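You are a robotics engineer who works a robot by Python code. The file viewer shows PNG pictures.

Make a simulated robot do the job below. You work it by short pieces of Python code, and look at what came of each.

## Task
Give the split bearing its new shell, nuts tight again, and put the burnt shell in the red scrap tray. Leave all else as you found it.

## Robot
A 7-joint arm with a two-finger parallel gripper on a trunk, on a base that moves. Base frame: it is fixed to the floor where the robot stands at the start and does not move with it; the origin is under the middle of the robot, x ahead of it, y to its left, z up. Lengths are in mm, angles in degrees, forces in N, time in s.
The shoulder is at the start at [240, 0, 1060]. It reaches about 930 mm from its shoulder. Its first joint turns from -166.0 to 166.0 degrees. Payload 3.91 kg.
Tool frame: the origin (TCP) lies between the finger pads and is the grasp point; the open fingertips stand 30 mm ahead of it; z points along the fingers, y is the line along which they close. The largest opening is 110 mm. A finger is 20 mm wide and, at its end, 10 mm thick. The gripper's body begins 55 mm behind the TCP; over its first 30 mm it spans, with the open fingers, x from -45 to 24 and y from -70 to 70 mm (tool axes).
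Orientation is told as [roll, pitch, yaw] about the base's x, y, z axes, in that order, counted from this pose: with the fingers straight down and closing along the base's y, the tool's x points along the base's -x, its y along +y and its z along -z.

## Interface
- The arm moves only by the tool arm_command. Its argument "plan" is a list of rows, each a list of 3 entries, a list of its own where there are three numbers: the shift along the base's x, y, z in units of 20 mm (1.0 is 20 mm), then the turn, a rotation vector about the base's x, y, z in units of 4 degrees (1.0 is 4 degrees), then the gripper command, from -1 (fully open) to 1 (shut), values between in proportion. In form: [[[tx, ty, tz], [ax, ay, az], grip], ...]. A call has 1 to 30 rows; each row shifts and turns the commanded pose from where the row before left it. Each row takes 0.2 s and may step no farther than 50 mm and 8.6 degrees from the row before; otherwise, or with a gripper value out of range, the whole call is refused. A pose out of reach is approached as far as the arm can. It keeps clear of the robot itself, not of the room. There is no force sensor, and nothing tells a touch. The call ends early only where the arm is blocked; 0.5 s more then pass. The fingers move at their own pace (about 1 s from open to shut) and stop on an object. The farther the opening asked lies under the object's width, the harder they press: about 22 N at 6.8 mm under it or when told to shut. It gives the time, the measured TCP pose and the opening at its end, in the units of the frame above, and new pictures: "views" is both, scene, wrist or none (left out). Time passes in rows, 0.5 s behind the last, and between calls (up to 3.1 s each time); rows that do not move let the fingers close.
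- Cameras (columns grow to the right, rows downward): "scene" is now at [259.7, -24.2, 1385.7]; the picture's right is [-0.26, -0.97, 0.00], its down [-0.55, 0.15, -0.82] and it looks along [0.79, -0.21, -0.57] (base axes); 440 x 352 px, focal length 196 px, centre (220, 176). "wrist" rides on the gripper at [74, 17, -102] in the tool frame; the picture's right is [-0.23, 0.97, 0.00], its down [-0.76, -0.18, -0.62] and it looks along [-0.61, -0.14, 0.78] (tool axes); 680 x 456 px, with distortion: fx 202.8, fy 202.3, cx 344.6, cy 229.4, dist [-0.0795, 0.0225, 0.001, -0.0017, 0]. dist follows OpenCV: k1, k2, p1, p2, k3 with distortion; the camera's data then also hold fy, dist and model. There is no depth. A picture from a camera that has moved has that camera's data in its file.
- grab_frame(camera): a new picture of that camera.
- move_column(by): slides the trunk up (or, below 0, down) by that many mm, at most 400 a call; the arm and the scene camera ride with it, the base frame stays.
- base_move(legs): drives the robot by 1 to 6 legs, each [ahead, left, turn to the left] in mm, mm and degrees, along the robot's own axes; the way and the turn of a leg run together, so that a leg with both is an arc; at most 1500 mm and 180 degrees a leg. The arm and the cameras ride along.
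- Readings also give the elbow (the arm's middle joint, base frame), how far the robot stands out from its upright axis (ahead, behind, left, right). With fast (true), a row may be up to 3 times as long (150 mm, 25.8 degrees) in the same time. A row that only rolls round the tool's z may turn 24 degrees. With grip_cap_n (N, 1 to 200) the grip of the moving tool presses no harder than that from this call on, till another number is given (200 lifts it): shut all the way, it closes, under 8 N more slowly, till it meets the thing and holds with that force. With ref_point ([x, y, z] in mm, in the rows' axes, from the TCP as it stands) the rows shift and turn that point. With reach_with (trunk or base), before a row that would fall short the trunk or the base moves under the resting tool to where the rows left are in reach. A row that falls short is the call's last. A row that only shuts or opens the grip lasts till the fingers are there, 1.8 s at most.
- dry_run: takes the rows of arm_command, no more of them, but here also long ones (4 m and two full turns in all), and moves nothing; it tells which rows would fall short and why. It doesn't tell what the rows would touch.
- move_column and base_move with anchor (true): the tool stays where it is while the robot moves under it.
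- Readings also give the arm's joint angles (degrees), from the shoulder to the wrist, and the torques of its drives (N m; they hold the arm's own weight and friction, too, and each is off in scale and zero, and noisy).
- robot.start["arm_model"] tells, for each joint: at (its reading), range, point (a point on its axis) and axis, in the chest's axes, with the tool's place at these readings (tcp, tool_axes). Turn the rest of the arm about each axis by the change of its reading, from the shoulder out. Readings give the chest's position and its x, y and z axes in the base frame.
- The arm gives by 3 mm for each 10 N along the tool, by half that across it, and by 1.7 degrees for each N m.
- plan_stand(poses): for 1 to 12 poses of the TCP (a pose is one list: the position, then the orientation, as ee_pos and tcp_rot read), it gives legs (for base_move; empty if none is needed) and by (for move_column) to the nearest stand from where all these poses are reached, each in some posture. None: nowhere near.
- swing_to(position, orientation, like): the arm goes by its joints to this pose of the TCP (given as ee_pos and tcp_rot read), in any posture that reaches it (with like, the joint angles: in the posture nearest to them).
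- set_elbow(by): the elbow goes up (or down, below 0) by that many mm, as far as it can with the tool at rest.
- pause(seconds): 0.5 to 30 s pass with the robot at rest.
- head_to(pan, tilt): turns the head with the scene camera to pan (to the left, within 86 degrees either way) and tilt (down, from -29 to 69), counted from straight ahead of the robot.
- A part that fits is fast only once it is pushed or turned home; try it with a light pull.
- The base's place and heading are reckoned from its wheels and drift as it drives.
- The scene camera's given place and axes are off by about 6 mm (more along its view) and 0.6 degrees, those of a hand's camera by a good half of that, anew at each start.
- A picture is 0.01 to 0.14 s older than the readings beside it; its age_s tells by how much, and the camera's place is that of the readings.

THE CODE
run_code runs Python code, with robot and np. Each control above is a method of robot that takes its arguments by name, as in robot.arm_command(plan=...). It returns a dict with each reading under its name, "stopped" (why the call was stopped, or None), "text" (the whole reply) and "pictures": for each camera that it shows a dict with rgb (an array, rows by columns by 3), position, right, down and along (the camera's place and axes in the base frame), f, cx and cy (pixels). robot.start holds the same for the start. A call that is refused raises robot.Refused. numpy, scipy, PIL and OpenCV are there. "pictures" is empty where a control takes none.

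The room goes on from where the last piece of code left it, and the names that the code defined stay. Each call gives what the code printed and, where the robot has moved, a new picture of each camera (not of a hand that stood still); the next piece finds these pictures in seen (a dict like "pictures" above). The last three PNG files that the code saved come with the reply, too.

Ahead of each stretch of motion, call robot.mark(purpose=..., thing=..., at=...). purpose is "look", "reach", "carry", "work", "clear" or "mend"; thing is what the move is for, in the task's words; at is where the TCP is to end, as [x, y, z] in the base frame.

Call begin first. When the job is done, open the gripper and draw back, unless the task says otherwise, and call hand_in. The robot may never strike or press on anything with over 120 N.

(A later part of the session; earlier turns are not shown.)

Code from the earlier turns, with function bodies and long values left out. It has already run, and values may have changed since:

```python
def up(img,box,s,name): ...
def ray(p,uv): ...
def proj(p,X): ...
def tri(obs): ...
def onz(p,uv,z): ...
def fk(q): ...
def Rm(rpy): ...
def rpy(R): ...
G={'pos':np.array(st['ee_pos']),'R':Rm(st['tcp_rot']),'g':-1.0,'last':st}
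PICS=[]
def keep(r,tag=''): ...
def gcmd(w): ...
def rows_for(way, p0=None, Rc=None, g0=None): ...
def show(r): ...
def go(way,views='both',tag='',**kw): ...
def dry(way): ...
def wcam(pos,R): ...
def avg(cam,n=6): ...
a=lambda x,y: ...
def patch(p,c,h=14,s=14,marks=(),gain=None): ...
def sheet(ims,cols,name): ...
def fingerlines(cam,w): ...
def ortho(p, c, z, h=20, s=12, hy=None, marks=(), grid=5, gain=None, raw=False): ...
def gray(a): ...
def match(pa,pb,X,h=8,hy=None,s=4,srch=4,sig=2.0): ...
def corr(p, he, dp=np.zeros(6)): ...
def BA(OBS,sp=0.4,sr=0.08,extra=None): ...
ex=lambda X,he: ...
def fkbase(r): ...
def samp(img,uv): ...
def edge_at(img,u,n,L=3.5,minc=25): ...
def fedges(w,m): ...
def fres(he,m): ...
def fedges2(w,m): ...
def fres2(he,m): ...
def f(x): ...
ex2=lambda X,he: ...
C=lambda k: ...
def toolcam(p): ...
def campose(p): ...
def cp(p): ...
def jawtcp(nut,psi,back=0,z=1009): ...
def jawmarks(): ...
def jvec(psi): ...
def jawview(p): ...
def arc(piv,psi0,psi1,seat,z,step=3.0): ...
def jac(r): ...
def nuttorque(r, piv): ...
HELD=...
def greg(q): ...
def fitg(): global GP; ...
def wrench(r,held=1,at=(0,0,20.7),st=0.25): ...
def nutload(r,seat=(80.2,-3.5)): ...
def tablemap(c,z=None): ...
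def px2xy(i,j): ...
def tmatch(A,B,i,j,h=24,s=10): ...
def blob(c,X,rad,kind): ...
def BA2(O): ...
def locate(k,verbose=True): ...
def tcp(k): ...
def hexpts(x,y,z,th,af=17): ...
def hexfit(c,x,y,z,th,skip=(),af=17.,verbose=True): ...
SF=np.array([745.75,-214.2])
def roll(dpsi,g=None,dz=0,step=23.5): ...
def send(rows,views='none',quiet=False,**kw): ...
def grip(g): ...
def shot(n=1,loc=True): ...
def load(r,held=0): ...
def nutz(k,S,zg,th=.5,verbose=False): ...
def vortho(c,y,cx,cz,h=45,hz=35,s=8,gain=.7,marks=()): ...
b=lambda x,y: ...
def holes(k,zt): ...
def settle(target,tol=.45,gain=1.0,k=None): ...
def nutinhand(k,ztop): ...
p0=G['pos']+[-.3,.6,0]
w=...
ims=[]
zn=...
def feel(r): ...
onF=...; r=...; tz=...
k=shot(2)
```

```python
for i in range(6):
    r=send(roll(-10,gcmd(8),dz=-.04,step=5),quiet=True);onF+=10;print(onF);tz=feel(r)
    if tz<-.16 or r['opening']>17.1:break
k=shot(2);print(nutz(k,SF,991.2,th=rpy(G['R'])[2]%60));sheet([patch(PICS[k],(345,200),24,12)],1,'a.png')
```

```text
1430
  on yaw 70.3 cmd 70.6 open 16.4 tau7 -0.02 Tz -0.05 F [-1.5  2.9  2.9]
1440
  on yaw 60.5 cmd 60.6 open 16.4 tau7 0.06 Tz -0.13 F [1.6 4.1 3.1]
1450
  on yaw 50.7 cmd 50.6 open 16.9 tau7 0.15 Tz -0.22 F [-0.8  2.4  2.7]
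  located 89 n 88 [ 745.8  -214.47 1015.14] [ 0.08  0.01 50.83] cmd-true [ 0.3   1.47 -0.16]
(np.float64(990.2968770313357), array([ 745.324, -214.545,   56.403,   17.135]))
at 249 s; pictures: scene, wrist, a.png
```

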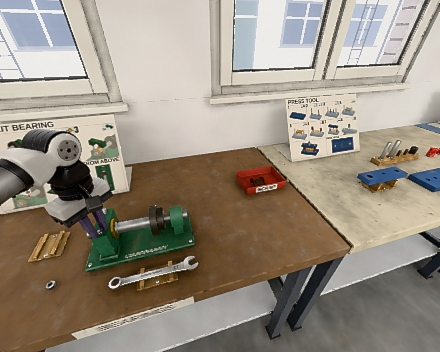

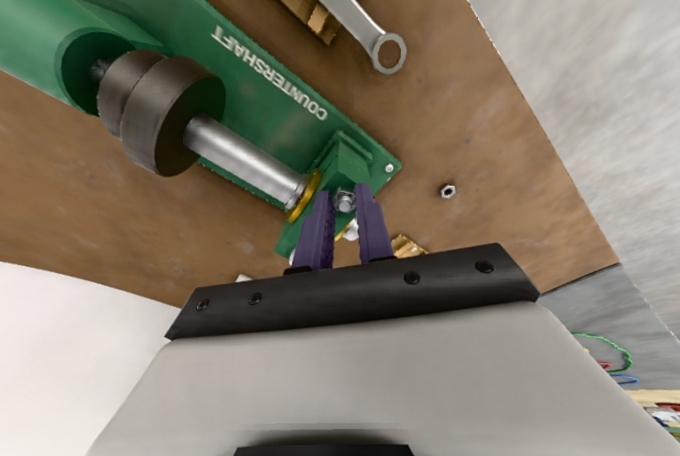

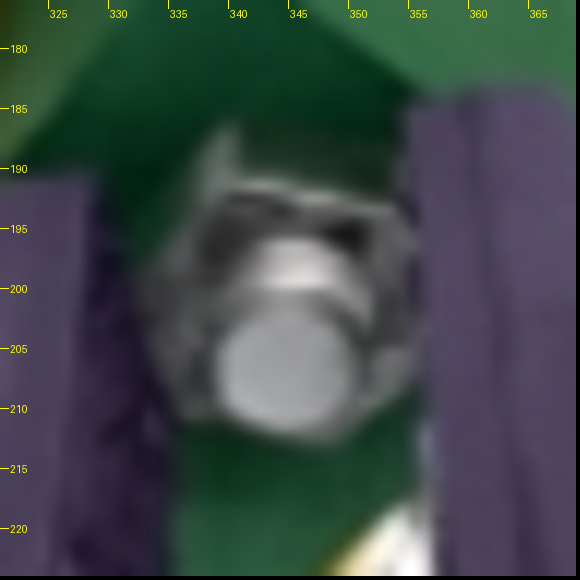

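```python
robot.mark(purpose='clear',thing='near nut',at=[746,-213,1035])
p0=G['pos'].copy()
r=go([(None,None,gcmd(27),5),(p0+[0,0,20],None,None,10)],views='none')
k=shot(2);KF1=k;print(nutz(k,SF,991.2,th=58))
robot.mark(purpose='reach',thing='far nut',at=[698.7,-81.1,911.5])
r=go([([722,-140,1030],[0,0,100],None,30,8.4),([702,-86,975],[0,0,160],None,35,8.4),([699.4,-80.4,930],[0,0,180.7],None,18,8.4)],views='none');load(r)
k=shot(2);t,R=tcp(k);v=hexfit(C(k),698.7,-81.1,888.1,.5,af=17.3)
sheet([ortho(C(KF1),SF,991.2,18,14),patch(PICS[k],(345,190),25,10)],3,'a.png')
```

```text
t 250.9 pos [748.3, -214.4, 1036.2] rot [0.0, 0.0, 50.6] open 26.7 stopped None
  q [-81.1, 105.8, 74.4, 106.8, 70.1, 99.7, 99.3] tau [0.43, 13.9, -8.02, -2.67, -0.07, 0.05, -0.13] elbow [424.9, -65.8, 1168.6] chest [236.0, -398.3, 1060.8]
  err [ 2.2  -1.4   1.22] [ 0.  0. -0.]
  located 90 n 87 [ 746.36 -214.21 1035.4 ] [ 0.1  -0.03 50.6 ] cmd-true [-0.26  1.21 -0.42]
(np.float64(990.8214131208587), array([ 745.66 , -214.403,   55.227,   17.516]))
t 254.8 pos [700.2, -81.2, 930.7] rot [0.3, -0.1, -179.2] open 26.7 stopped None
  q [-95.6, 107.8, 92.2, 105.8, 73.1, 83.3, -10.3] tau [-0.06, 14.69, -8.71, -2.07, 0.08, -0.03, -0.02] elbow [341.3, -50.7, 1168.8] chest [235.6, -397.3, 1061.0]
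  err [ 0.8 -0.8  0.7] [-0.301  0.096  0.1  ]
  F [-1.  -0.3  0.5] Tz -0.04
  located 91 n 46 [698.32 -81.42 930.2 ] [   0.35   -0.07 -179.17] cmd-true [ 1.08  1.02 -0.2 ]
  hex [698.79 -81.1   -0.1   16.87] n 30 rms 0.16
at 255 s; pictures: scene, wrist, a.png
```

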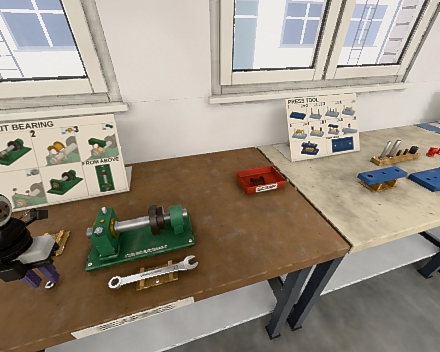

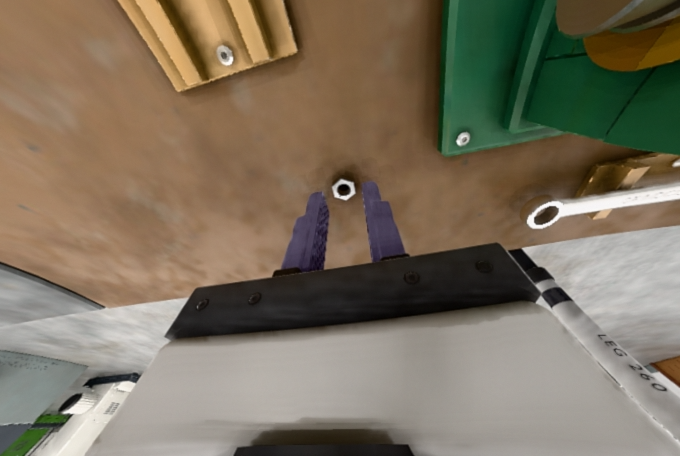

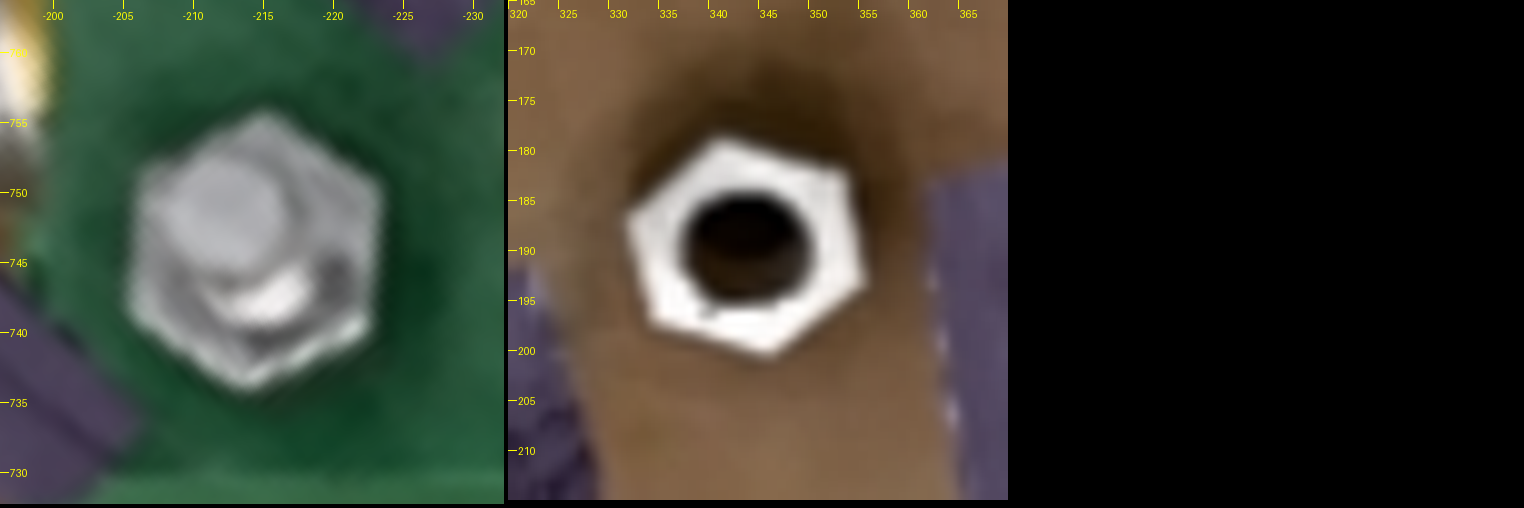

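```python
e=np.array([698.8,-81.1,911.6])-t
r=go([(G['pos']+e+[0,0,4],None,None,6),(G['pos']+e,None,None,3),(None,None,gcmd(8),5)],views='none');load(r)
k=shot(2);t,R=tcp(k);ztop=t[2]-888.1;NH=nutinhand(k,ztop);print(NH,R.T@(np.array([698.8,-81.1,888.1])-t));NH[1]=0
ims=[ortho(toolcam(PICS[k]),(0,0),-ztop,16,16,marks=[hexpts(NH[0],-NH[1],0,0)[:,:2]])]
robot.mark(purpose='carry',thing='far nut',at=[819.6,-213,1021])
r=go([([700,-81,950],[0,0,189],None,25,8.4),([725,-105,1025],[0,0,222],None,30,8.4),([805,-195,1048],[0,0,289],None,30,8.4),([819.8,-212.3,1043],[0,0,300.6],None,12,8.4),([819.8,-212.3,1033],None,None,5)],views='none');load(r)
k=shot(2);t,R=tcp(k);SB=np.array([819.6,-213.0]);nb=t+R@(NH+[0,0,8]);print('nut bottom',nb,'err',SB-nb[:2])
sheet(ims+[patch(PICS[k],(345,195),24,11)],2,'a.png')
```

```text
t 256.8 pos [699.0, -80.0, 911.3] rot [0.2, -0.1, -179.3] open 16.1 stopped None
  q [-95.2, 106.5, 94.0, 106.2, 74.9, 81.8, -10.4] tau [0.45, 14.55, -8.72, -2.07, 0.01, -0.02, -0.07] elbow [340.8, -50.6, 1160.5] chest [235.6, -397.3, 1061.0]
  err [-0.879  0.082 -0.101] [-0.201  0.098  0.   ]
  F [ 0.2 -0.3  0.4] Tz 0.00
  located 92 n 40 [698.99 -80.51 911.23] [   0.33   -0.13 -179.36] cmd-true [0.89 0.42 0.17]
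  hex [-0.23 -0.13  0.66 16.36] n 20 rms 0.14
[-0.23   0.132 23.131] [-0.143  0.461 23.135]
t 260.9 pos [820.1, -211.7, 1034.4] rot [0.1, 0.0, -59.5] open 16.1 stopped None
  q [-71.0, 111.2, 83.6, 92.4, 68.4, 95.1, -144.6] tau [-0.19, 15.28, -8.57, -2.5, 0.07, -0.04, -0.05] elbow [481.0, -93.4, 1192.4] chest [235.3, -398.8, 1061.0]
  err [0.3 0.6 1.4] [ 0.051 -0.086 -0.1  ]
  F [-1.3  0.   0. ] Tz -0.02
  located 93 n 53 [ 819.36 -213.09 1034.03] [  0.03   0.08 -59.63] cmd-true [ 0.44  0.79 -1.03]
nut bottom [ 819.464 -213.24  1002.903] err [0.136 0.24 ]
at 261 s; pictures: scene, wrist, a.png
```

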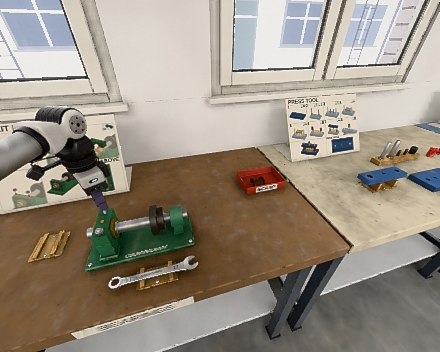

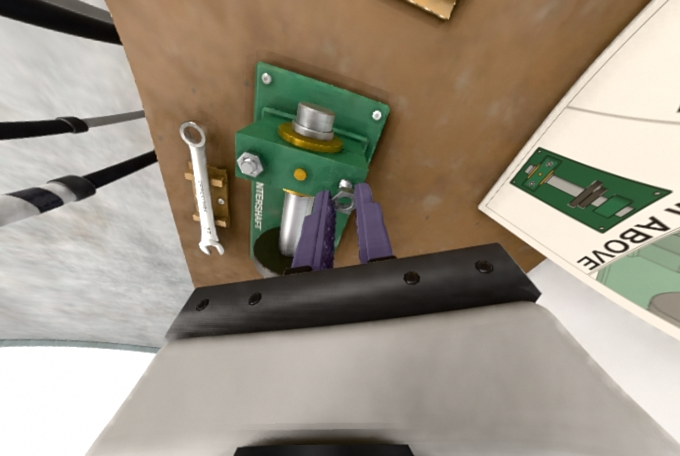

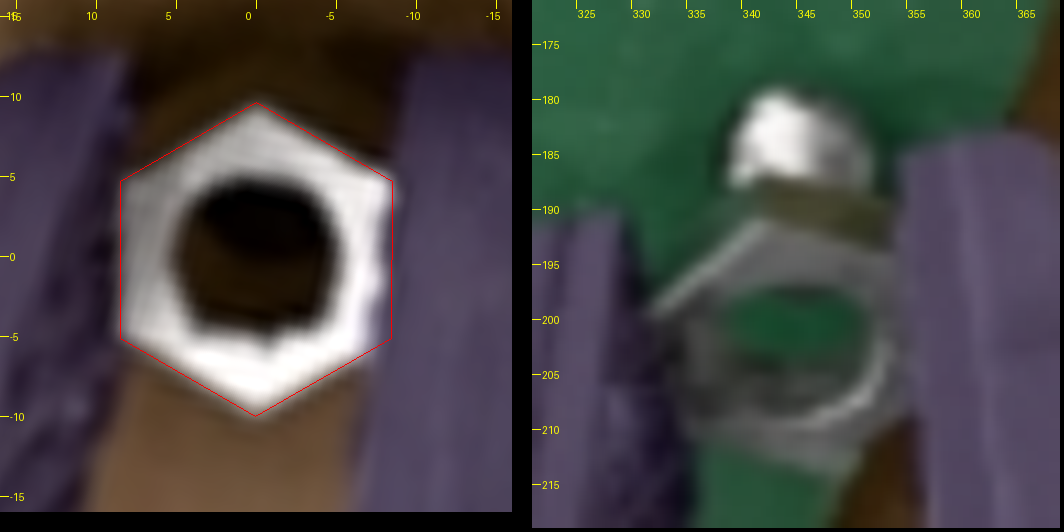

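```python
p0=G['pos']+[.1,.25,0]
r=go([(p0+[0,0,-3.5],None,None,2),(p0+[0,0,-9],None,None,1.5)],views='none');w=load(r);k=shot(1)
assert w[2]>-3
r=go([(p0+[0,0,-9-(tcp(k)[0][2]-1020.4)-1.0],None,None,1.5)],views='none');w=load(r);k=shot(2)
z,v=nutz(k,SB,tcp(k)[0][2]-23.1);print(z,v)
assert tcp(k)[0][2]<1021.3
robot.mark(purpose='work',thing='far nut, screw on',at=[819.6,-213,1015])
zn=997.3;onB=0;ims=[]
for i in range(4):
    r=send((grip(gcmd(8)) if i else [])+roll(-300,gcmd(8),dz=-1.25),quiet=True);feel(r);onB+=300
    r=send(grip(gcmd(25))+roll(300,gcmd(25),dz=1.3 if i==0 else 0),quiet=True)
    k=shot(2);z,v=nutz(k,SB,zn-1.25);print(onB,'nut top',round(z,2),'expected',round(zn-1.25,2),v);ims.append(patch(PICS[k],(345,200),24,10))
    if z>zn-.4:break
    zn-=1.25
sheet(ims,4,'a.png')
```

```text
t 262.3 pos [820.8, -212.5, 1025.8] rot [-0.1, -0.1, -59.7] open 16.1 stopped None
  q [-71.1, 110.7, 84.2, 93.0, 69.0, 94.4, -144.7] tau [0.0, 14.98, -8.26, -2.55, 0.16, 0.02, -0.12] elbow [482.4, -93.8, 1191.9] chest [235.4, -398.8, 1061.0]
  err [ 0.9  -0.45  1.8 ] [-0.137  0.036 -0.3  ]
  F [-0.6  0.1 -0.7] Tz 0.05
  located 94 n 51 [ 819.74 -212.69 1025.61] [  0.02   0.12 -59.68] cmd-true [ 0.16  0.64 -1.61]
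t 263.4 pos [820.0, -211.9, 1021.6] rot [-0.1, -0.2, -59.7] open 16.1 stopped None
  q [-71.1, 110.3, 84.6, 93.4, 69.4, 93.8, -144.8] tau [0.28, 14.08, -7.09, -2.21, 0.26, 0.09, -0.07] elbow [478.4, -94.4, 1189.4] chest [235.3, -398.9, 1061.1]
  err [0.1   0.15  3.805] [-0.223 -0.015 -0.3  ]
  F [ 0.1  0.1 -3.7] Tz 0.00
  located 95 n 51 [ 819.79 -212.99 1020.2 ] [  0.07   0.01 -59.69] cmd-true [ 0.11  0.94 -2.4 ]
996.9368835590135 [ 819.872 -212.81    -0.213   17.235]
  on yaw 0.1 cmd 0.6 open 16.1 tau7 -0.07 Tz 0.00 F [ 0.4  2.1 -2.1]
  located 96 n 49 [ 819.08 -211.85 1018.42] [  0.13  -0.08 -59.31] cmd-true [ 0.82 -0.2  -0.57]
300 nut top 995.71 expected 996.05 [ 819.928 -212.667    0.176   17.468]
  on yaw 0.4 cmd 0.6 open 16.6 tau7 -0.02 Tz -0.05 F [5.  3.5 2.2]
  located 97 n 49 [ 819.18 -212.12 1017.6 ] [  0.32  -0.06 -59.33] cmd-true [ 0.72  0.07 -1.01]
600 nut top 994.5 expected 994.8 [ 819.78  -212.746    0.206   17.506]
  on yaw 0.3 cmd 0.6 open 16.2 tau7 -0.07 Tz 0.00 F [2.5 2.1 0.7]
  located 98 n 45 [ 819.18 -212.17 1015.68] [  0.22  -0.07 -59.35] cmd-true [ 0.72  0.12 -0.34]
900 nut top 993.37 expected 993.55 [ 819.692 -212.853    0.587   17.508]
  on yaw 0.1 cmd 0.6 open 16.7 tau7 -0.01 Tz -0.06 F [-0.4  2.6  0. ]
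  located 99 n 47 [ 819.92 -212.44 1015.59] [  0.09  -0.21 -59.42] cmd-true [-0.02  0.39 -1.49]
1200 nut top 991.87 expected 992.3 [ 819.982 -212.601    0.722   17.457]
at 292 s; pictures: scene, wrist, a.png
```

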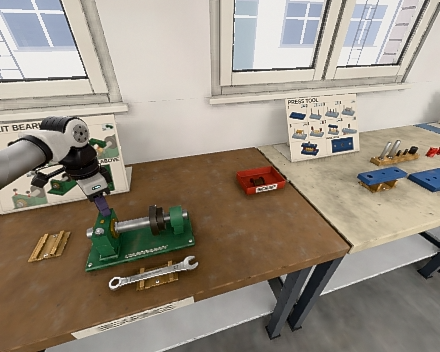

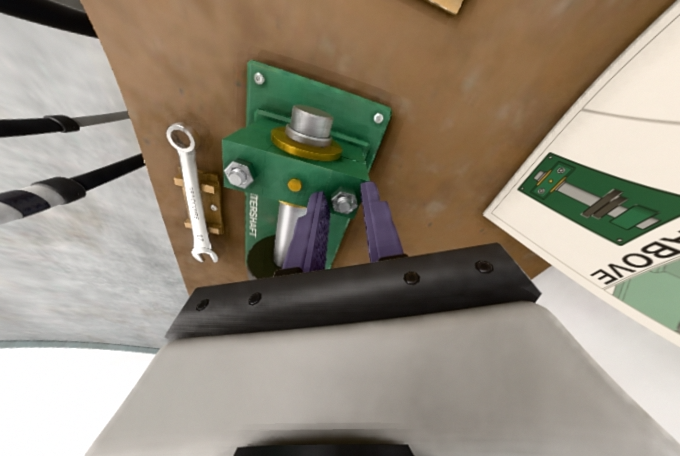

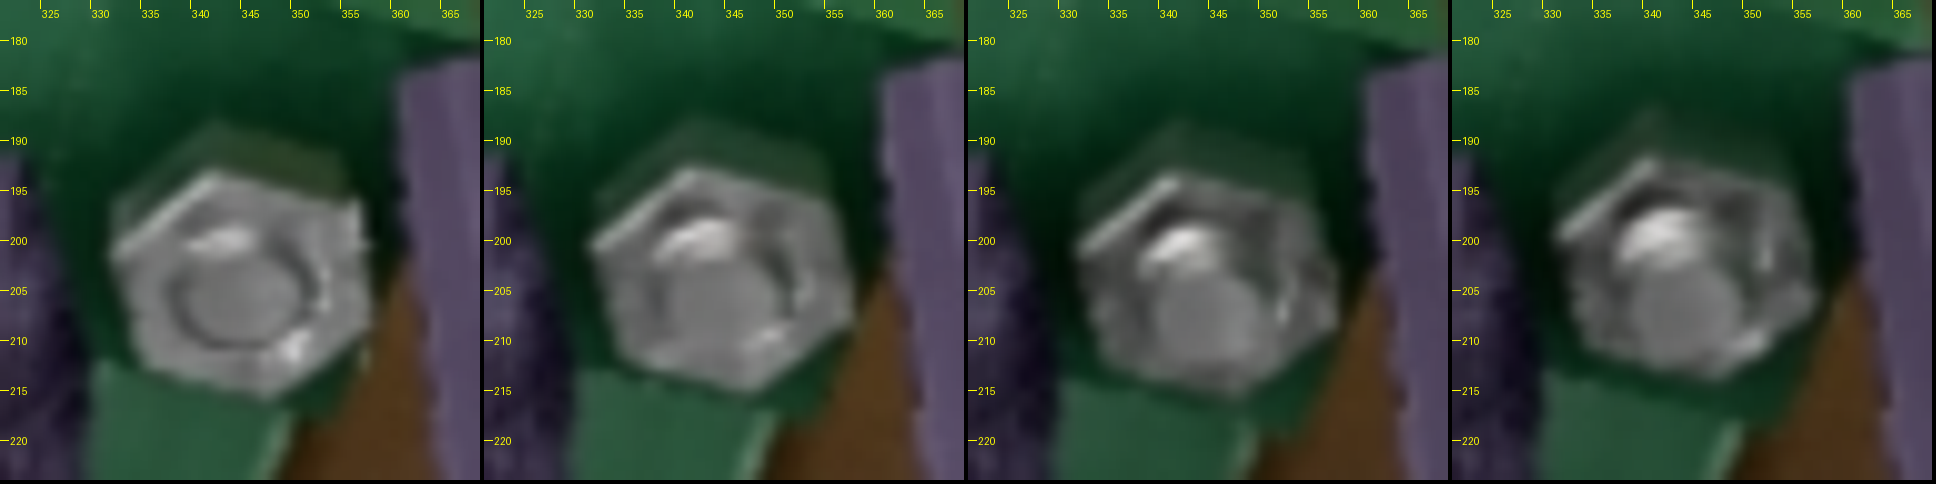

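```python
r=send(grip(gcmd(8))+roll(-210,gcmd(8),dz=-.6)+roll(-20,gcmd(8),step=10),quiet=True);onB+=230;tz=feel(r)
for i in range(5):
    if tz<-.16 or r['opening']>17.1:break
    r=send(roll(-10,gcmd(8),dz=-.04,step=5),quiet=True);onB+=10;print(onB);tz=feel(r)
k=shot(2);print(nutz(k,SB,991.2,th=rpy(G['R'])[2]%60+4));sheet([patch(PICS[k],(345,200),24,12)],1,'a.png')
```

```text
on yaw 70.2 cmd 70.6 open 16.7 tau7 -0.03 Tz -0.04 F [-1.2  3.3  0.4]
1440
  on yaw 60.5 cmd 60.6 open 16.5 tau7 0.04 Tz -0.11 F [-1.9  3.1  0.2]
1450
  on yaw 50.5 cmd 50.6 open 16.7 tau7 0.09 Tz -0.16 F [2.  2.3 0.9]
1460
  on yaw 40.6 cmd 40.6 open 17.9 tau7 0.15 Tz -0.22 F [-2.3  1.6  0. ]
  located 100 n 98 [ 820.04 -212.85 1014.42] [-0.13 -0.24 40.64] cmd-true [-0.14  0.8  -1.05]
(np.float64(990.8812946989365), array([ 819.459, -213.149,   52.61 ,   17.176]))
at 297 s; pictures: scene, wrist, a.png
```

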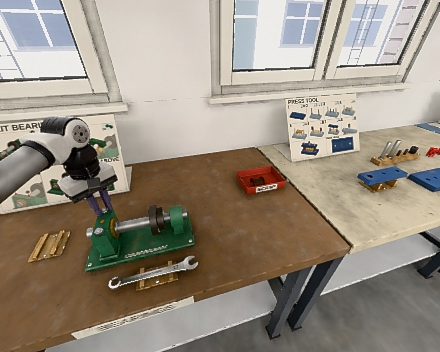

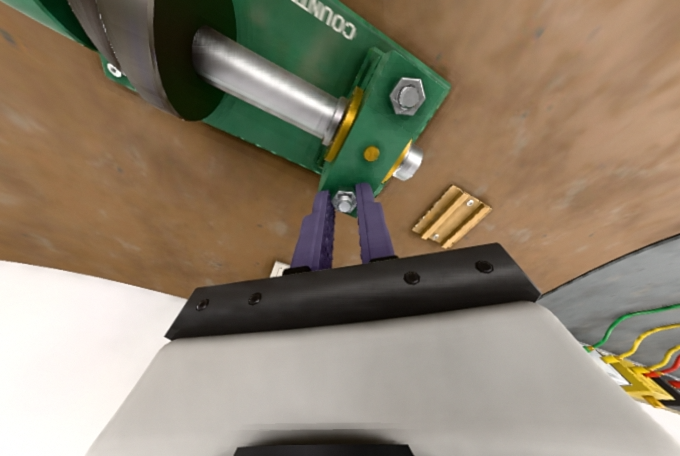

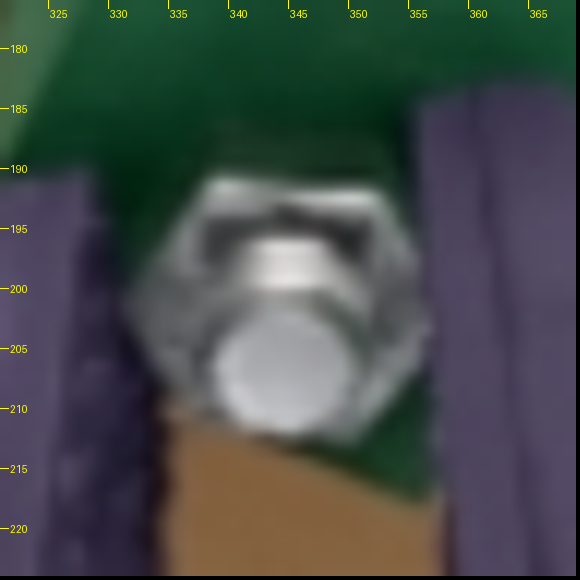

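```python
robot.mark(purpose='clear',thing='far nut',at=[820,-212,1040])
p0=G['pos'].copy()
r=go([(None,None,gcmd(28),5),(p0+[0,0,24],None,None,10)],views='none')
k=shot(2);KB1=k;vB=hexfit(C(k),*SB,991.1,53,af=17.4);vF=hexfit(C(k),*SF,991.1,55,af=17.3);hexfit(C(100),*SF,991.1,55,af=17.3)
robot.mark(purpose='reach',thing='spanner',at=[654.2,-347,921])
r=go([([700,-290,1045],[0,0,72],gcmd(32),40,8.4),([658,-340,1000],[0,0,88],None,35,8.4),([654.6,-346.5,948],[0,0,90.8],None,25)],views='none');load(r)
k=shot(2);KS2=k
sheet([ortho(C(KB1),SB,991.1,16,12),ortho(C(KB1),SF,991.1,16,12),ortho(C(k),(654,-390),902,30,7,60,grid=10),ortho(C(13),(654,-390),902,30,7,60,grid=10)],2,'a.png')
```

```text
t 299.1 pos [819.3, -212.7, 1038.1] rot [0.0, 0.0, 40.6] open 27.7 stopped None
  q [-69.8, 105.0, 77.3, 92.2, 74.2, 101.6, 113.2] tau [0.31, 16.0, -8.77, -2.22, -0.05, 0.12, -0.02] elbow [489.7, -87.5, 1161.1] chest [234.8, -397.1, 1061.1]
  err [-0.6   -0.65   0.725] [ 0.  0. -0.]
  located 101 n 104 [ 819.02 -213.01 1037.69] [ 0.03  0.03 40.48] cmd-true [ 0.88  0.96 -0.31]
  hex [ 819.54 -212.93   54.04   17.39] n 30 rms 0.4
  hex [ 745.75 -214.18   54.78   17.19] n 30 rms 0.16
  hex [ 745.74 -214.32   54.89   17.08] n 30 rms 0.06
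t 301.6 pos [653.3, -344.5, 949.6] rot [0.2, -0.3, 90.4] open 31.6 stopped None
  q [-81.2, 107.8, 79.2, 135.6, 69.9, 85.0, 33.9] tau [0.5, 10.33, -7.2, -2.64, 0.0, -0.05, -0.08] elbow [424.5, -68.6, 1178.0] chest [234.8, -397.0, 1060.9]
  err [-1.3  2.   1.6] [ 0.298  0.203 -0.399]
  F [-0.2 -0.8  0.7] Tz 0.01
  located 102 n 5 [ 653.36 -346.56  950.26] [ 0.24 -0.34 90.48] cmd-true [ 1.24  0.06 -2.26]
at 302 s; pictures: scene, wrist, a.png
```

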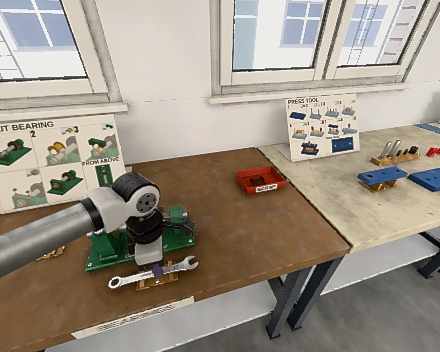

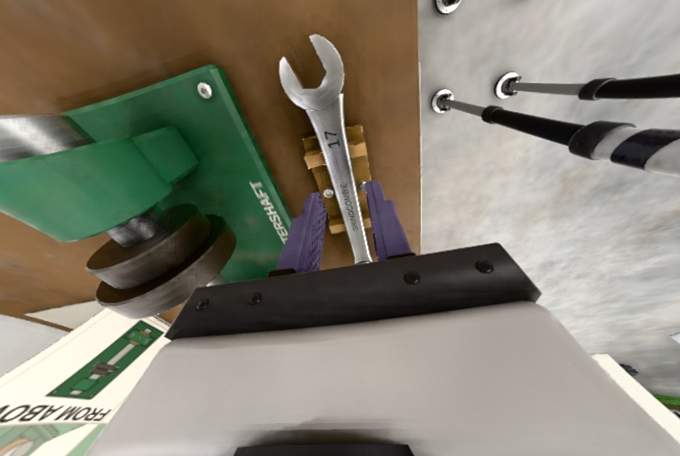

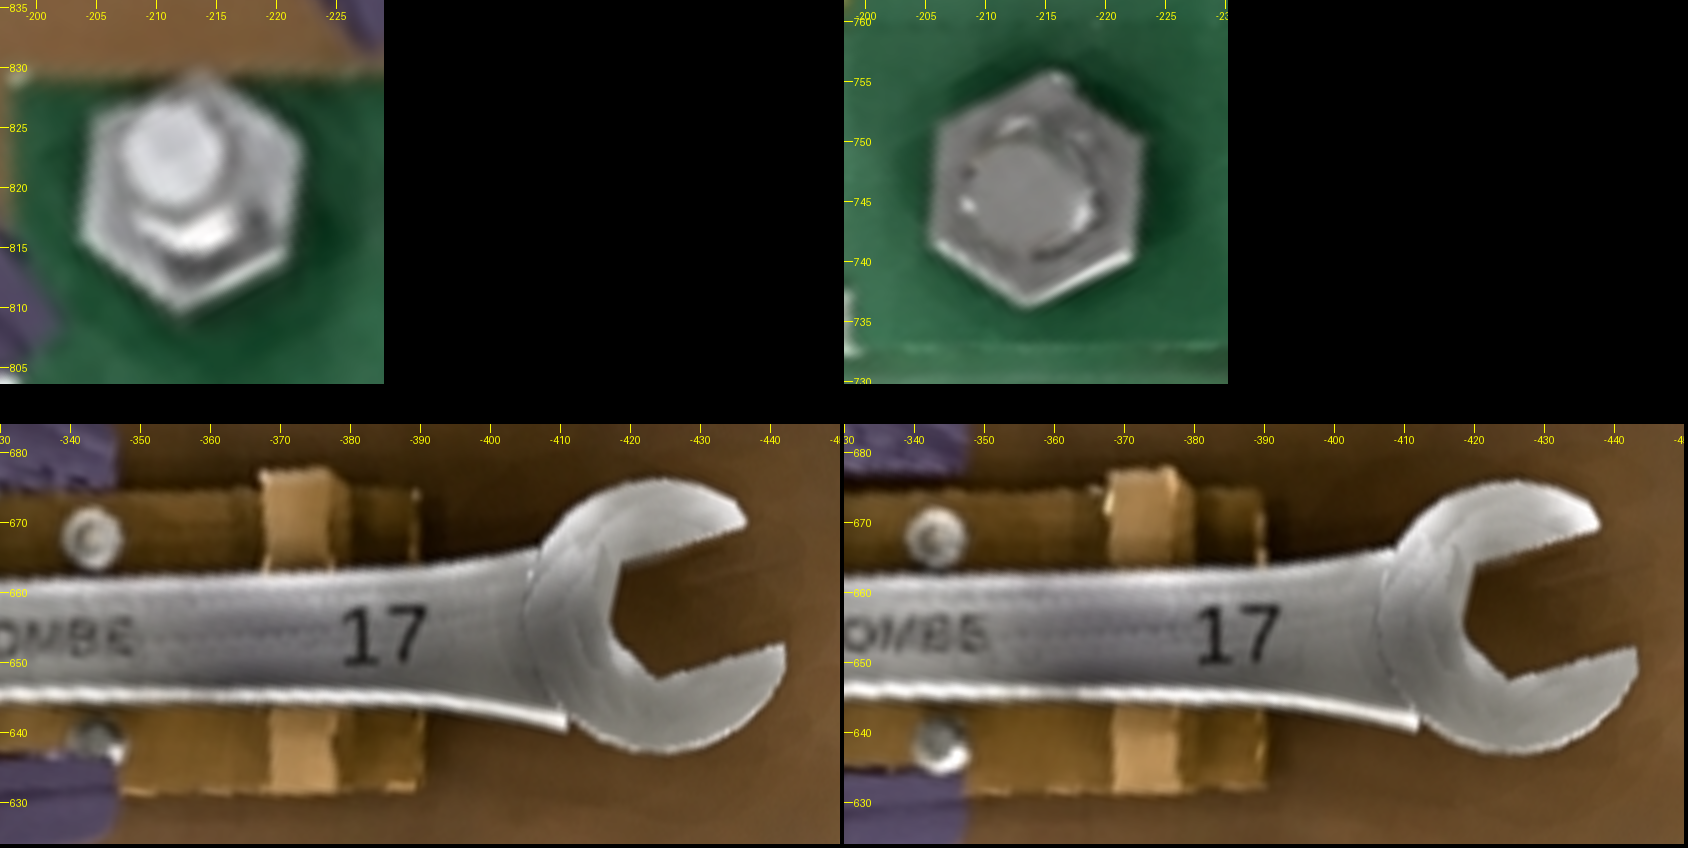

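```python
r=go([([654.7,-346.9,920.2],[0,0,91.0],None,9),(None,None,1.0,10)],views='none');load(r)
k=shot(2);KS3=k;zs=tcp(k)[0][2];SPICK=(G['pos'].copy(),91.0)
ims=[ortho(toolcam(PICS[kk]),(80,0),-(tcp(kk)[0][2]-903.3),24,13) for kk in(14,k)]
dzs=zs-tcp(14)[0][2];print('grip height change',dzs)
robot.mark(purpose='carry',thing='spanner, to the near nut',at=[726,-118,1009])
SEAT=np.array([79.0,-3.0,20.7]);ZS=1009.5+dzs
tg=jawtcp(SF+[.6,.6],99.6,21,ZS)
r=go([([654.7,-347,950],None,None,15),([660,-320,1035],None,None,40),([718,-145,1040],[0,0,98],None,45),(tg+[0,0,18],[0,0,99.6],None,20),(tg,None,None,8)],views='none');nutload(r)
k=shot(2)
ims.append(ortho(toolcam(PICS[k]),(86,3),-17.2-dzs,22,14,marks=jawmarks()));sheet(ims,3,'a.png')
```

```text
t 303.5 pos [653.6, -347.8, 921.1] rot [0.1, -0.3, 90.9] open 18.0 stopped None
  q [-80.4, 106.4, 83.8, 137.0, 74.3, 82.5, 32.1] tau [0.26, 10.59, -6.97, -2.2, 0.06, 0.04, -0.08] elbow [429.0, -63.5, 1166.1] chest [234.8, -397.1, 1060.9]
  err [-1.1 -0.9  0.9] [ 0.298  0.105 -0.1  ]
  F [-0.1 -0.1  0.3] Tz 0.01
  located 103 n 4 [ 653.16 -347.49  920.71] [ 0.15 -0.15 90.95] cmd-true [ 1.54  0.59 -0.51]
grip height change 0.7154687222108578
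t 306.9 pos [723.2, -115.2, 1011.0] rot [0.2, 0.0, 99.7] open 17.9 stopped None
  q [-90.1, 103.8, 77.8, 102.9, 73.6, 98.6, 64.3] tau [0.17, 15.2, -9.04, -1.84, 0.04, -0.01, -0.09] elbow [373.3, -51.2, 1154.0] chest [234.9, -397.0, 1060.9]
  err [1.824 1.959 0.785] [-0.034  0.197  0.1  ]
  hand puts out F [-0.6 -0.6  0.1] T [ 0.14 -0.1   0.03] F tool [ 0.5  0.7 -0.1] torque about nut 0.08
  located 104 n 73 [ 721.31 -117.04 1010.13] [ 0.33 -0.08 99.67] cmd-true [ 0.07 -0.11  0.09]
at 307 s; pictures: scene, wrist, a.png
```

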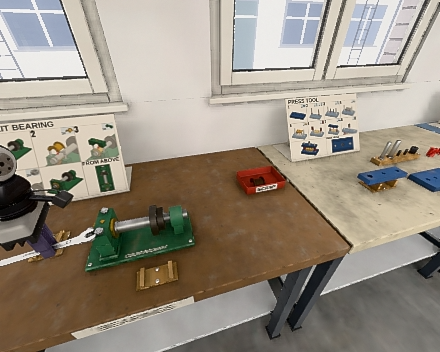

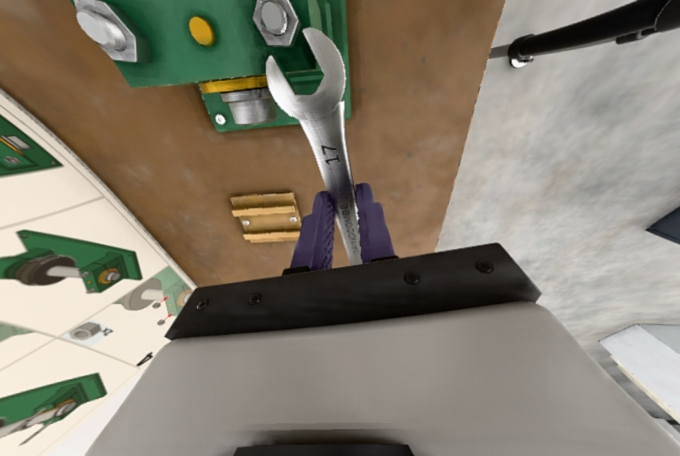

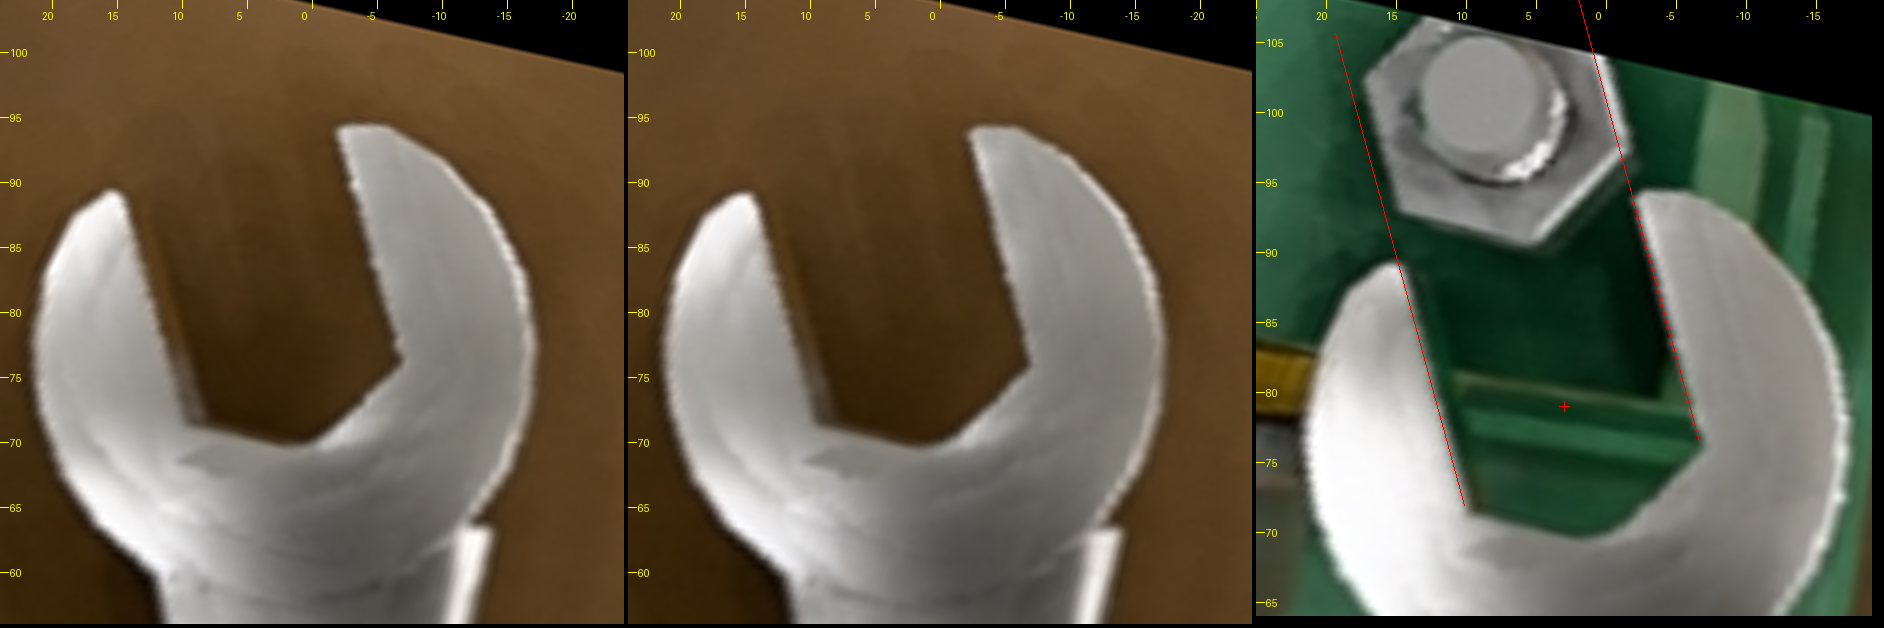

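```python
HELD.append((r['joint angles'],r['joint torques']));fitg()
u,v=jvec(99.6);p0=G['pos'].copy()
robot.mark(purpose='work',thing='near nut, tighten with the spanner',at=[731,-136,1010])
r=go([(p0+3*u-.65*v,None,None,3),(p0+20.3*u-.65*v,None,None,4.5)],views='none');nutload(r)
k=shot(1);ims=[jawview(PICS[k])]
ST=(80.0,-3.0);PIVF=(G['pos']+G['R']@np.array([*ST,0]))[:2];print(PIVF)
def nutang(k,S,th):
    v=hexfit(C(k),*S,991.1,th,af=17.2,verbose=False);return v
a0=99.6
for a1 in (95.5,91.5):
    r=go(arc(PIVF,a0,a1,ST,ZS,2),views='none');tq=nutload(r);a0=a1
    k=shot(1);ims.append(ortho(C(k),SF,991.1,22,14))
    if tq<-1:break
sheet(ims,3,'a.png')
```

```text
[ 8.458 13.275  5.28  22.126 11.776  1.312 -0.    -0.024 -0.027  0.024  0.009  0.019  0.     0.265  0.096  0.095  0.11   0.047 -0.015 -0.072] 0.9413721806945837
t 308.5 pos [729.7, -135.4, 1011.3] rot [0.2, -0.1, 99.8] open 17.9 stopped None
  q [-88.3, 104.3, 77.8, 103.9, 73.2, 98.2, 61.4] tau [0.68, 14.98, -9.25, -1.5, -0.29, 0.17, 0.01] elbow [382.5, -55.5, 1155.1] chest [235.0, -397.0, 1060.8]
  err [0.367 0.445 1.085] [0.065 0.214 0.2  ]
  hand puts out F [-1.2 -1.7  0.7] T [ 0.14  0.   -0.08] F tool [ 1.5  1.5 -0.7] torque about nut 0.04
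  located 105 n 67 [ 728.98 -136.33 1010.72] [ 0.29 -0.21 99.8 ] cmd-true [ 0.35  0.49 -0.51]
[ 745.632 -214.225]
t 309.7 pos [734.2, -134.3, 1010.8] rot [-0.1, 0.0, 95.7] open 18.0 stopped None
  q [-87.5, 103.8, 77.8, 102.9, 73.7, 98.5, 65.7] tau [1.05, 14.29, -9.27, -2.06, 0.2, -0.56, 0.07] elbow [388.8, -55.9, 1154.8] chest [234.7, -397.0, 1060.9]
  err [-0.779  0.581  0.585] [ 0.01 -0.1   0.2 ]
  hand puts out F [ 2.1 -0.2 -1. ] T [ 0.03 -0.09 -0.15] F tool [ 0.4 -2.1  1. ] torque about nut -0.31
  located 106 n 74 [ 733.98 -135.37 1011.01] [ 0.19 -0.12 95.7 ] cmd-true [ 0.99  0.49 -0.8 ]
t 310.5 pos [739.1, -134.4, 1011.4] rot [0.1, -0.1, 91.7] open 18.0 stopped None
  q [-86.7, 103.5, 77.8, 102.0, 74.1, 98.9, 69.7] tau [1.94, 14.0, -9.0, -1.93, -0.1, -0.4, 0.17] elbow [394.5, -55.7, 1148.8] chest [234.7, -397.0, 1060.9]
  err [-1.439 -0.069  1.185] [0.097 0.103 0.2  ]
  hand puts out F [ 3.1 -0.8 -1.4] T [-0.07  0.33 -0.24] F tool [ 0.9 -3.   1.4] torque about nut -0.48
  located 107 n 76 [ 738.92 -134.84 1011.07] [ 0.15 -0.13 91.86] cmd-true [ 1.62  0.51 -0.85]
at 310 s; pictures: scene, wrist, a.png
```

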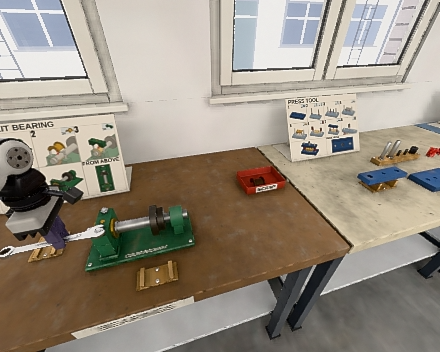

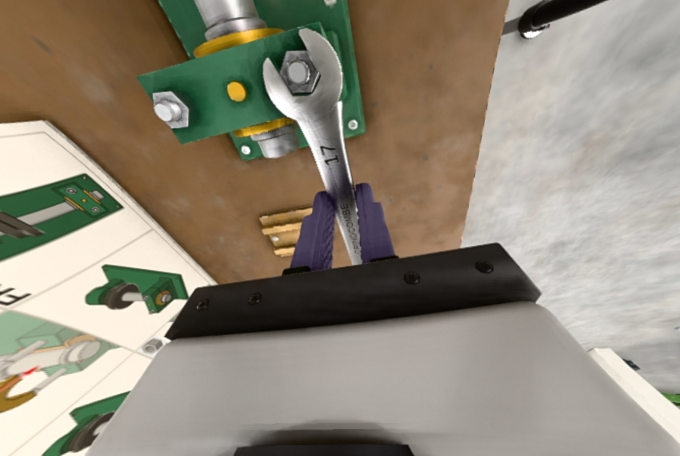

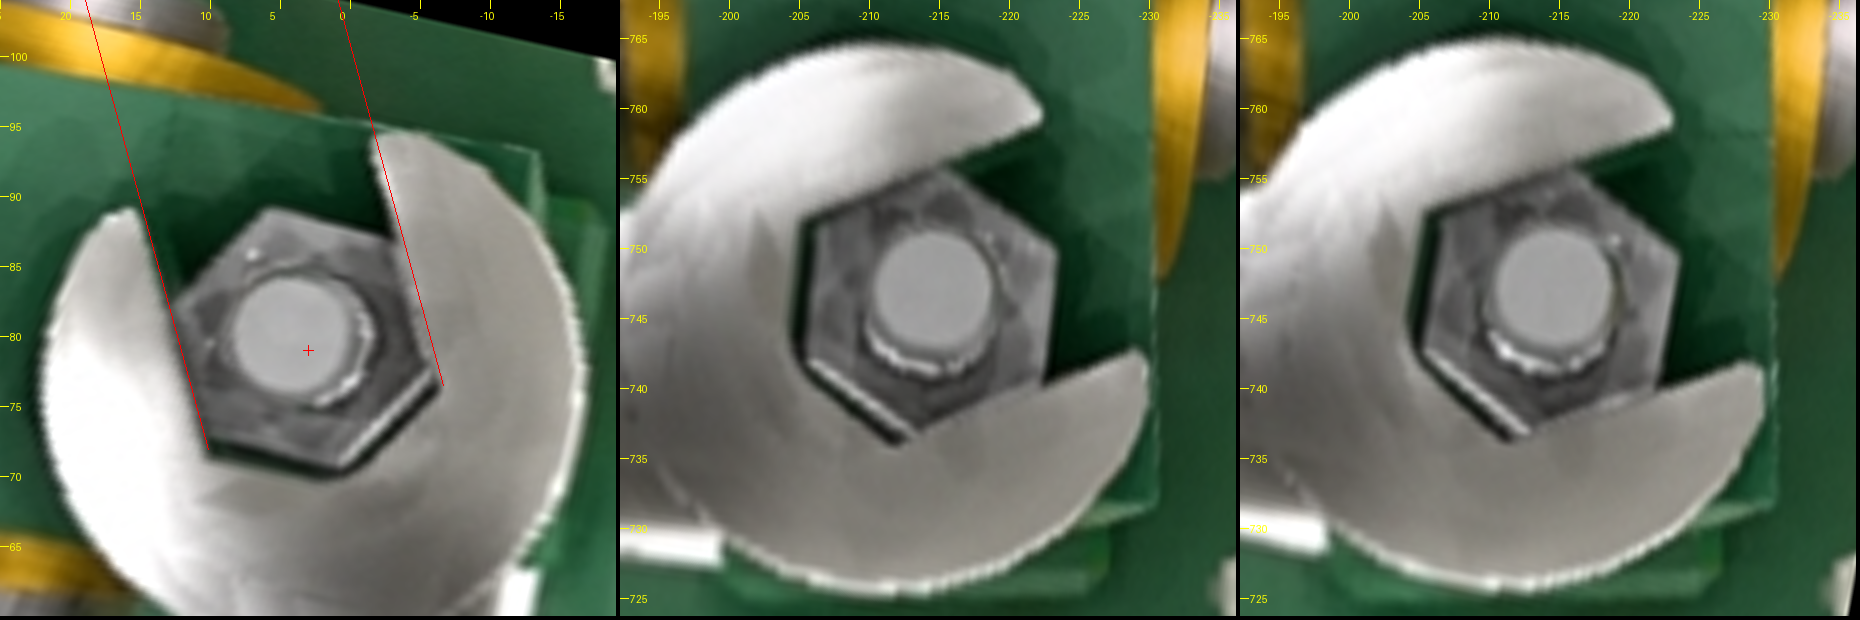

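```python
ims=[]
for a1 in (87,83,79):
    r=go(arc(PIVF,a0,a1,ST,ZS,2),views='none');tq=nutload(r);a0=a1
    k=shot(1);ims.append(ortho(C(k),SF,991.1,22,14))
    if tq<-.9 or r['opening']>18.8:break
sheet(ims,3,'a.png')
```

```text
t 311.4 pos [745.9, -134.3, 1011.6] rot [0.2, -0.2, 87.4] open 18.0 stopped None
  q [-85.6, 103.3, 77.9, 100.8, 74.6, 99.4, 74.2] tau [1.24, 14.4, -9.22, -2.42, 0.32, -0.63, 0.16] elbow [400.9, -54.4, 1149.8] chest [234.7, -397.2, 1060.9]
  err [-0.923 -0.123  1.385] [0.21 0.19 0.4 ]
  hand puts out F [ 3.6  0.9 -1.1] T [-0.11  0.11 -0.23] F tool [-1.  -3.6  1.1] torque about nut -0.52
  located 108 n 80 [ 745.   -134.46 1011.27] [ 0.33 -0.15 87.39] cmd-true [ 1.82  0.28 -1.06]
t 312.2 pos [750.8, -133.6, 1011.9] rot [0.3, 0.0, 83.4] open 18.0 stopped None
  q [-84.6, 103.0, 77.9, 99.8, 75.0, 99.7, 78.2] tau [1.88, 15.16, -9.29, -2.63, 0.54, -1.07, 0.16] elbow [406.2, -54.3, 1149.3] chest [234.5, -397.1, 1060.9]
  err [-1.604  0.855  1.685] [0.036 0.298 0.4  ]
  hand puts out F [ 6.1  0.9 -0.9] T [-0.02  0.22 -0.23] F tool [-1.6 -6.   0.9] torque about nut -0.72
  located 109 n 87 [ 750.28 -134.52 1011.31] [ 0.39 -0.04 83.47] cmd-true [ 2.12  0.06 -1.1 ]
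t 313.0 pos [756.0, -134.5, 1013.0] rot [0.3, 0.0, 79.5] open 18.0 stopped None
  q [-83.6, 102.8, 77.9, 98.8, 75.3, 100.1, 82.2] tau [2.3, 14.64, -9.09, -2.03, 0.44, -1.29, 0.06] elbow [409.8, -59.0, 1148.6] chest [234.4, -397.1, 1060.9]
  err [-1.952  0.622  2.785] [0.056 0.295 0.5  ]
  hand puts out F [ 6.2 -0.4 -2.5] T [ 0.08  0.06 -0.13] F tool [-0.7 -6.2  2.5] torque about nut -0.63
  located 110 n 90 [ 755.62 -135.19 1011.89] [ 0.47 -0.12 79.53] cmd-true [ 2.33  0.07 -1.67]
at 313 s; pictures: scene, wrist, a.png
```

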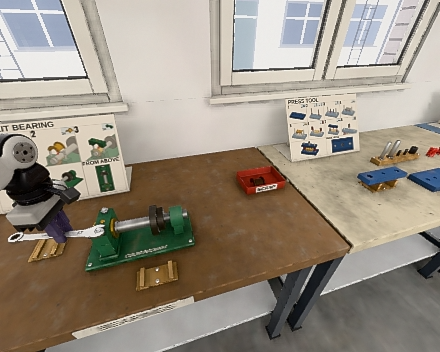

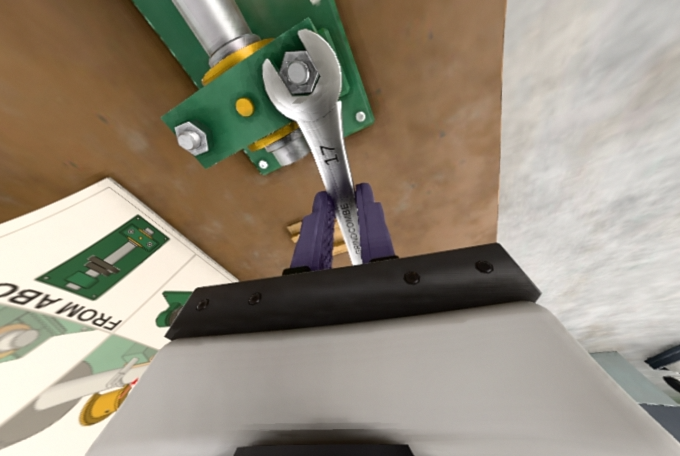

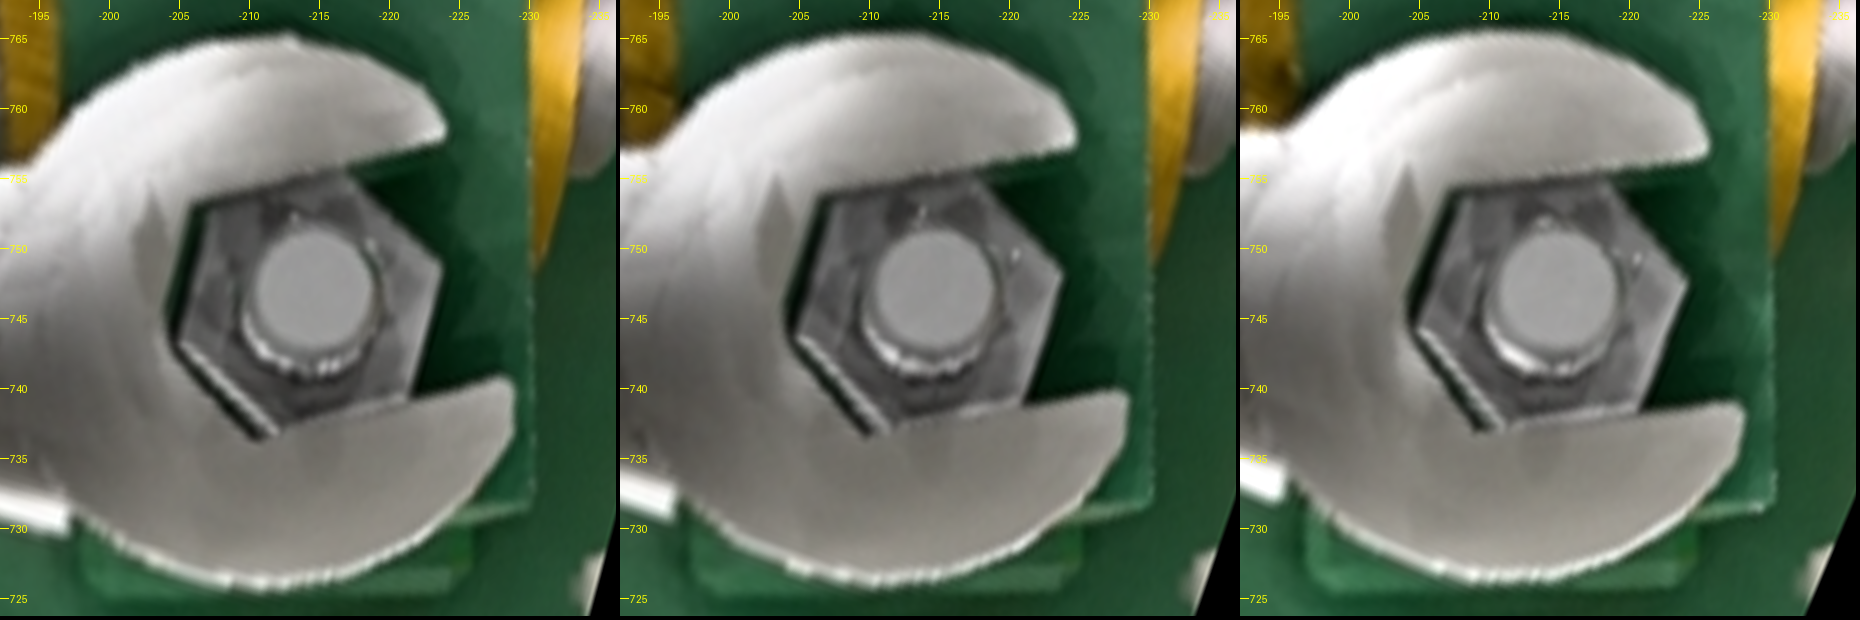

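```python
ims=[]
for a1 in (73,67,61):
    r=go(arc(PIVF,a0,a1,ST,ZS,2),views='none');tq=nutload(r);a0=a1
    k=shot(1);ims.append(ortho(C(k),SF,991.1,22,14))
    if tq<-1.15 or r['opening']>18.8:break
sheet(ims,3,'a.png')
```

```text
t 314.1 pos [764.2, -134.4, 1011.8] rot [0.5, -0.1, 73.4] open 18.1 stopped None
  q [-82.1, 102.5, 77.9, 97.4, 75.9, 100.6, 88.2] tau [2.94, 14.42, -9.37, -1.76, 0.19, -1.66, 0.24] elbow [421.7, -58.2, 1147.2] chest [234.8, -398.3, 1060.3]
  err [-1.953  2.443  1.585] [0.24 0.45 0.4 ]
  hand puts out F [ 7.1 -0.9 -2.8] T [-0.11 -0.   -0.31] F tool [-1.1 -7.2  2.7] torque about nut -0.89
  located 111 n 95 [ 763.84 -136.54 1012.16] [ 0.57 -0.12 73.46] cmd-true [ 2.32 -0.31 -1.94]
t 315.1 pos [771.7, -138.0, 1012.5] rot [0.4, -0.3, 67.6] open 18.1 stopped None
  q [-80.9, 102.3, 77.9, 96.3, 76.5, 100.9, 93.8] tau [3.1, 14.58, -9.25, -1.52, 0.41, -1.73, 0.46] elbow [429.2, -59.6, 1146.7] chest [234.8, -398.3, 1060.3]
  err [-2.429  1.412  2.285] [0.431 0.253 0.601]
  hand puts out F [ 7.6 -0.5 -3.3] T [ 0.02 -0.04 -0.54] F tool [-2.3 -7.3  3.2] torque about nut -1.13
  located 112 n 99 [ 770.73 -138.63 1012.3 ] [ 0.54 -0.26 67.66] cmd-true [ 3.4  -0.79 -2.08]
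t 316.1 pos [779.3, -139.9, 1012.1] rot [0.4, -0.2, 61.9] open 18.2 stopped None
  q [-79.6, 101.9, 77.8, 95.3, 77.0, 101.2, 99.5] tau [3.81, 14.56, -9.74, -0.78, 0.04, -2.04, 0.51] elbow [433.8, -62.1, 1144.0] chest [234.7, -398.2, 1060.3]
  err [-2.493  2.901  1.885] [0.367 0.256 0.901]
  hand puts out F [ 7.5 -2.4 -3.2] T [-0.01 -0.23 -0.59] F tool [-1.4 -7.8  3.1] torque about nut -1.21
  located 113 n 108 [ 778.07 -141.3  1012.25] [ 0.49 -0.15 61.8 ] cmd-true [ 3.72 -1.5  -2.04]
at 316 s; pictures: scene, wrist, a.png
```

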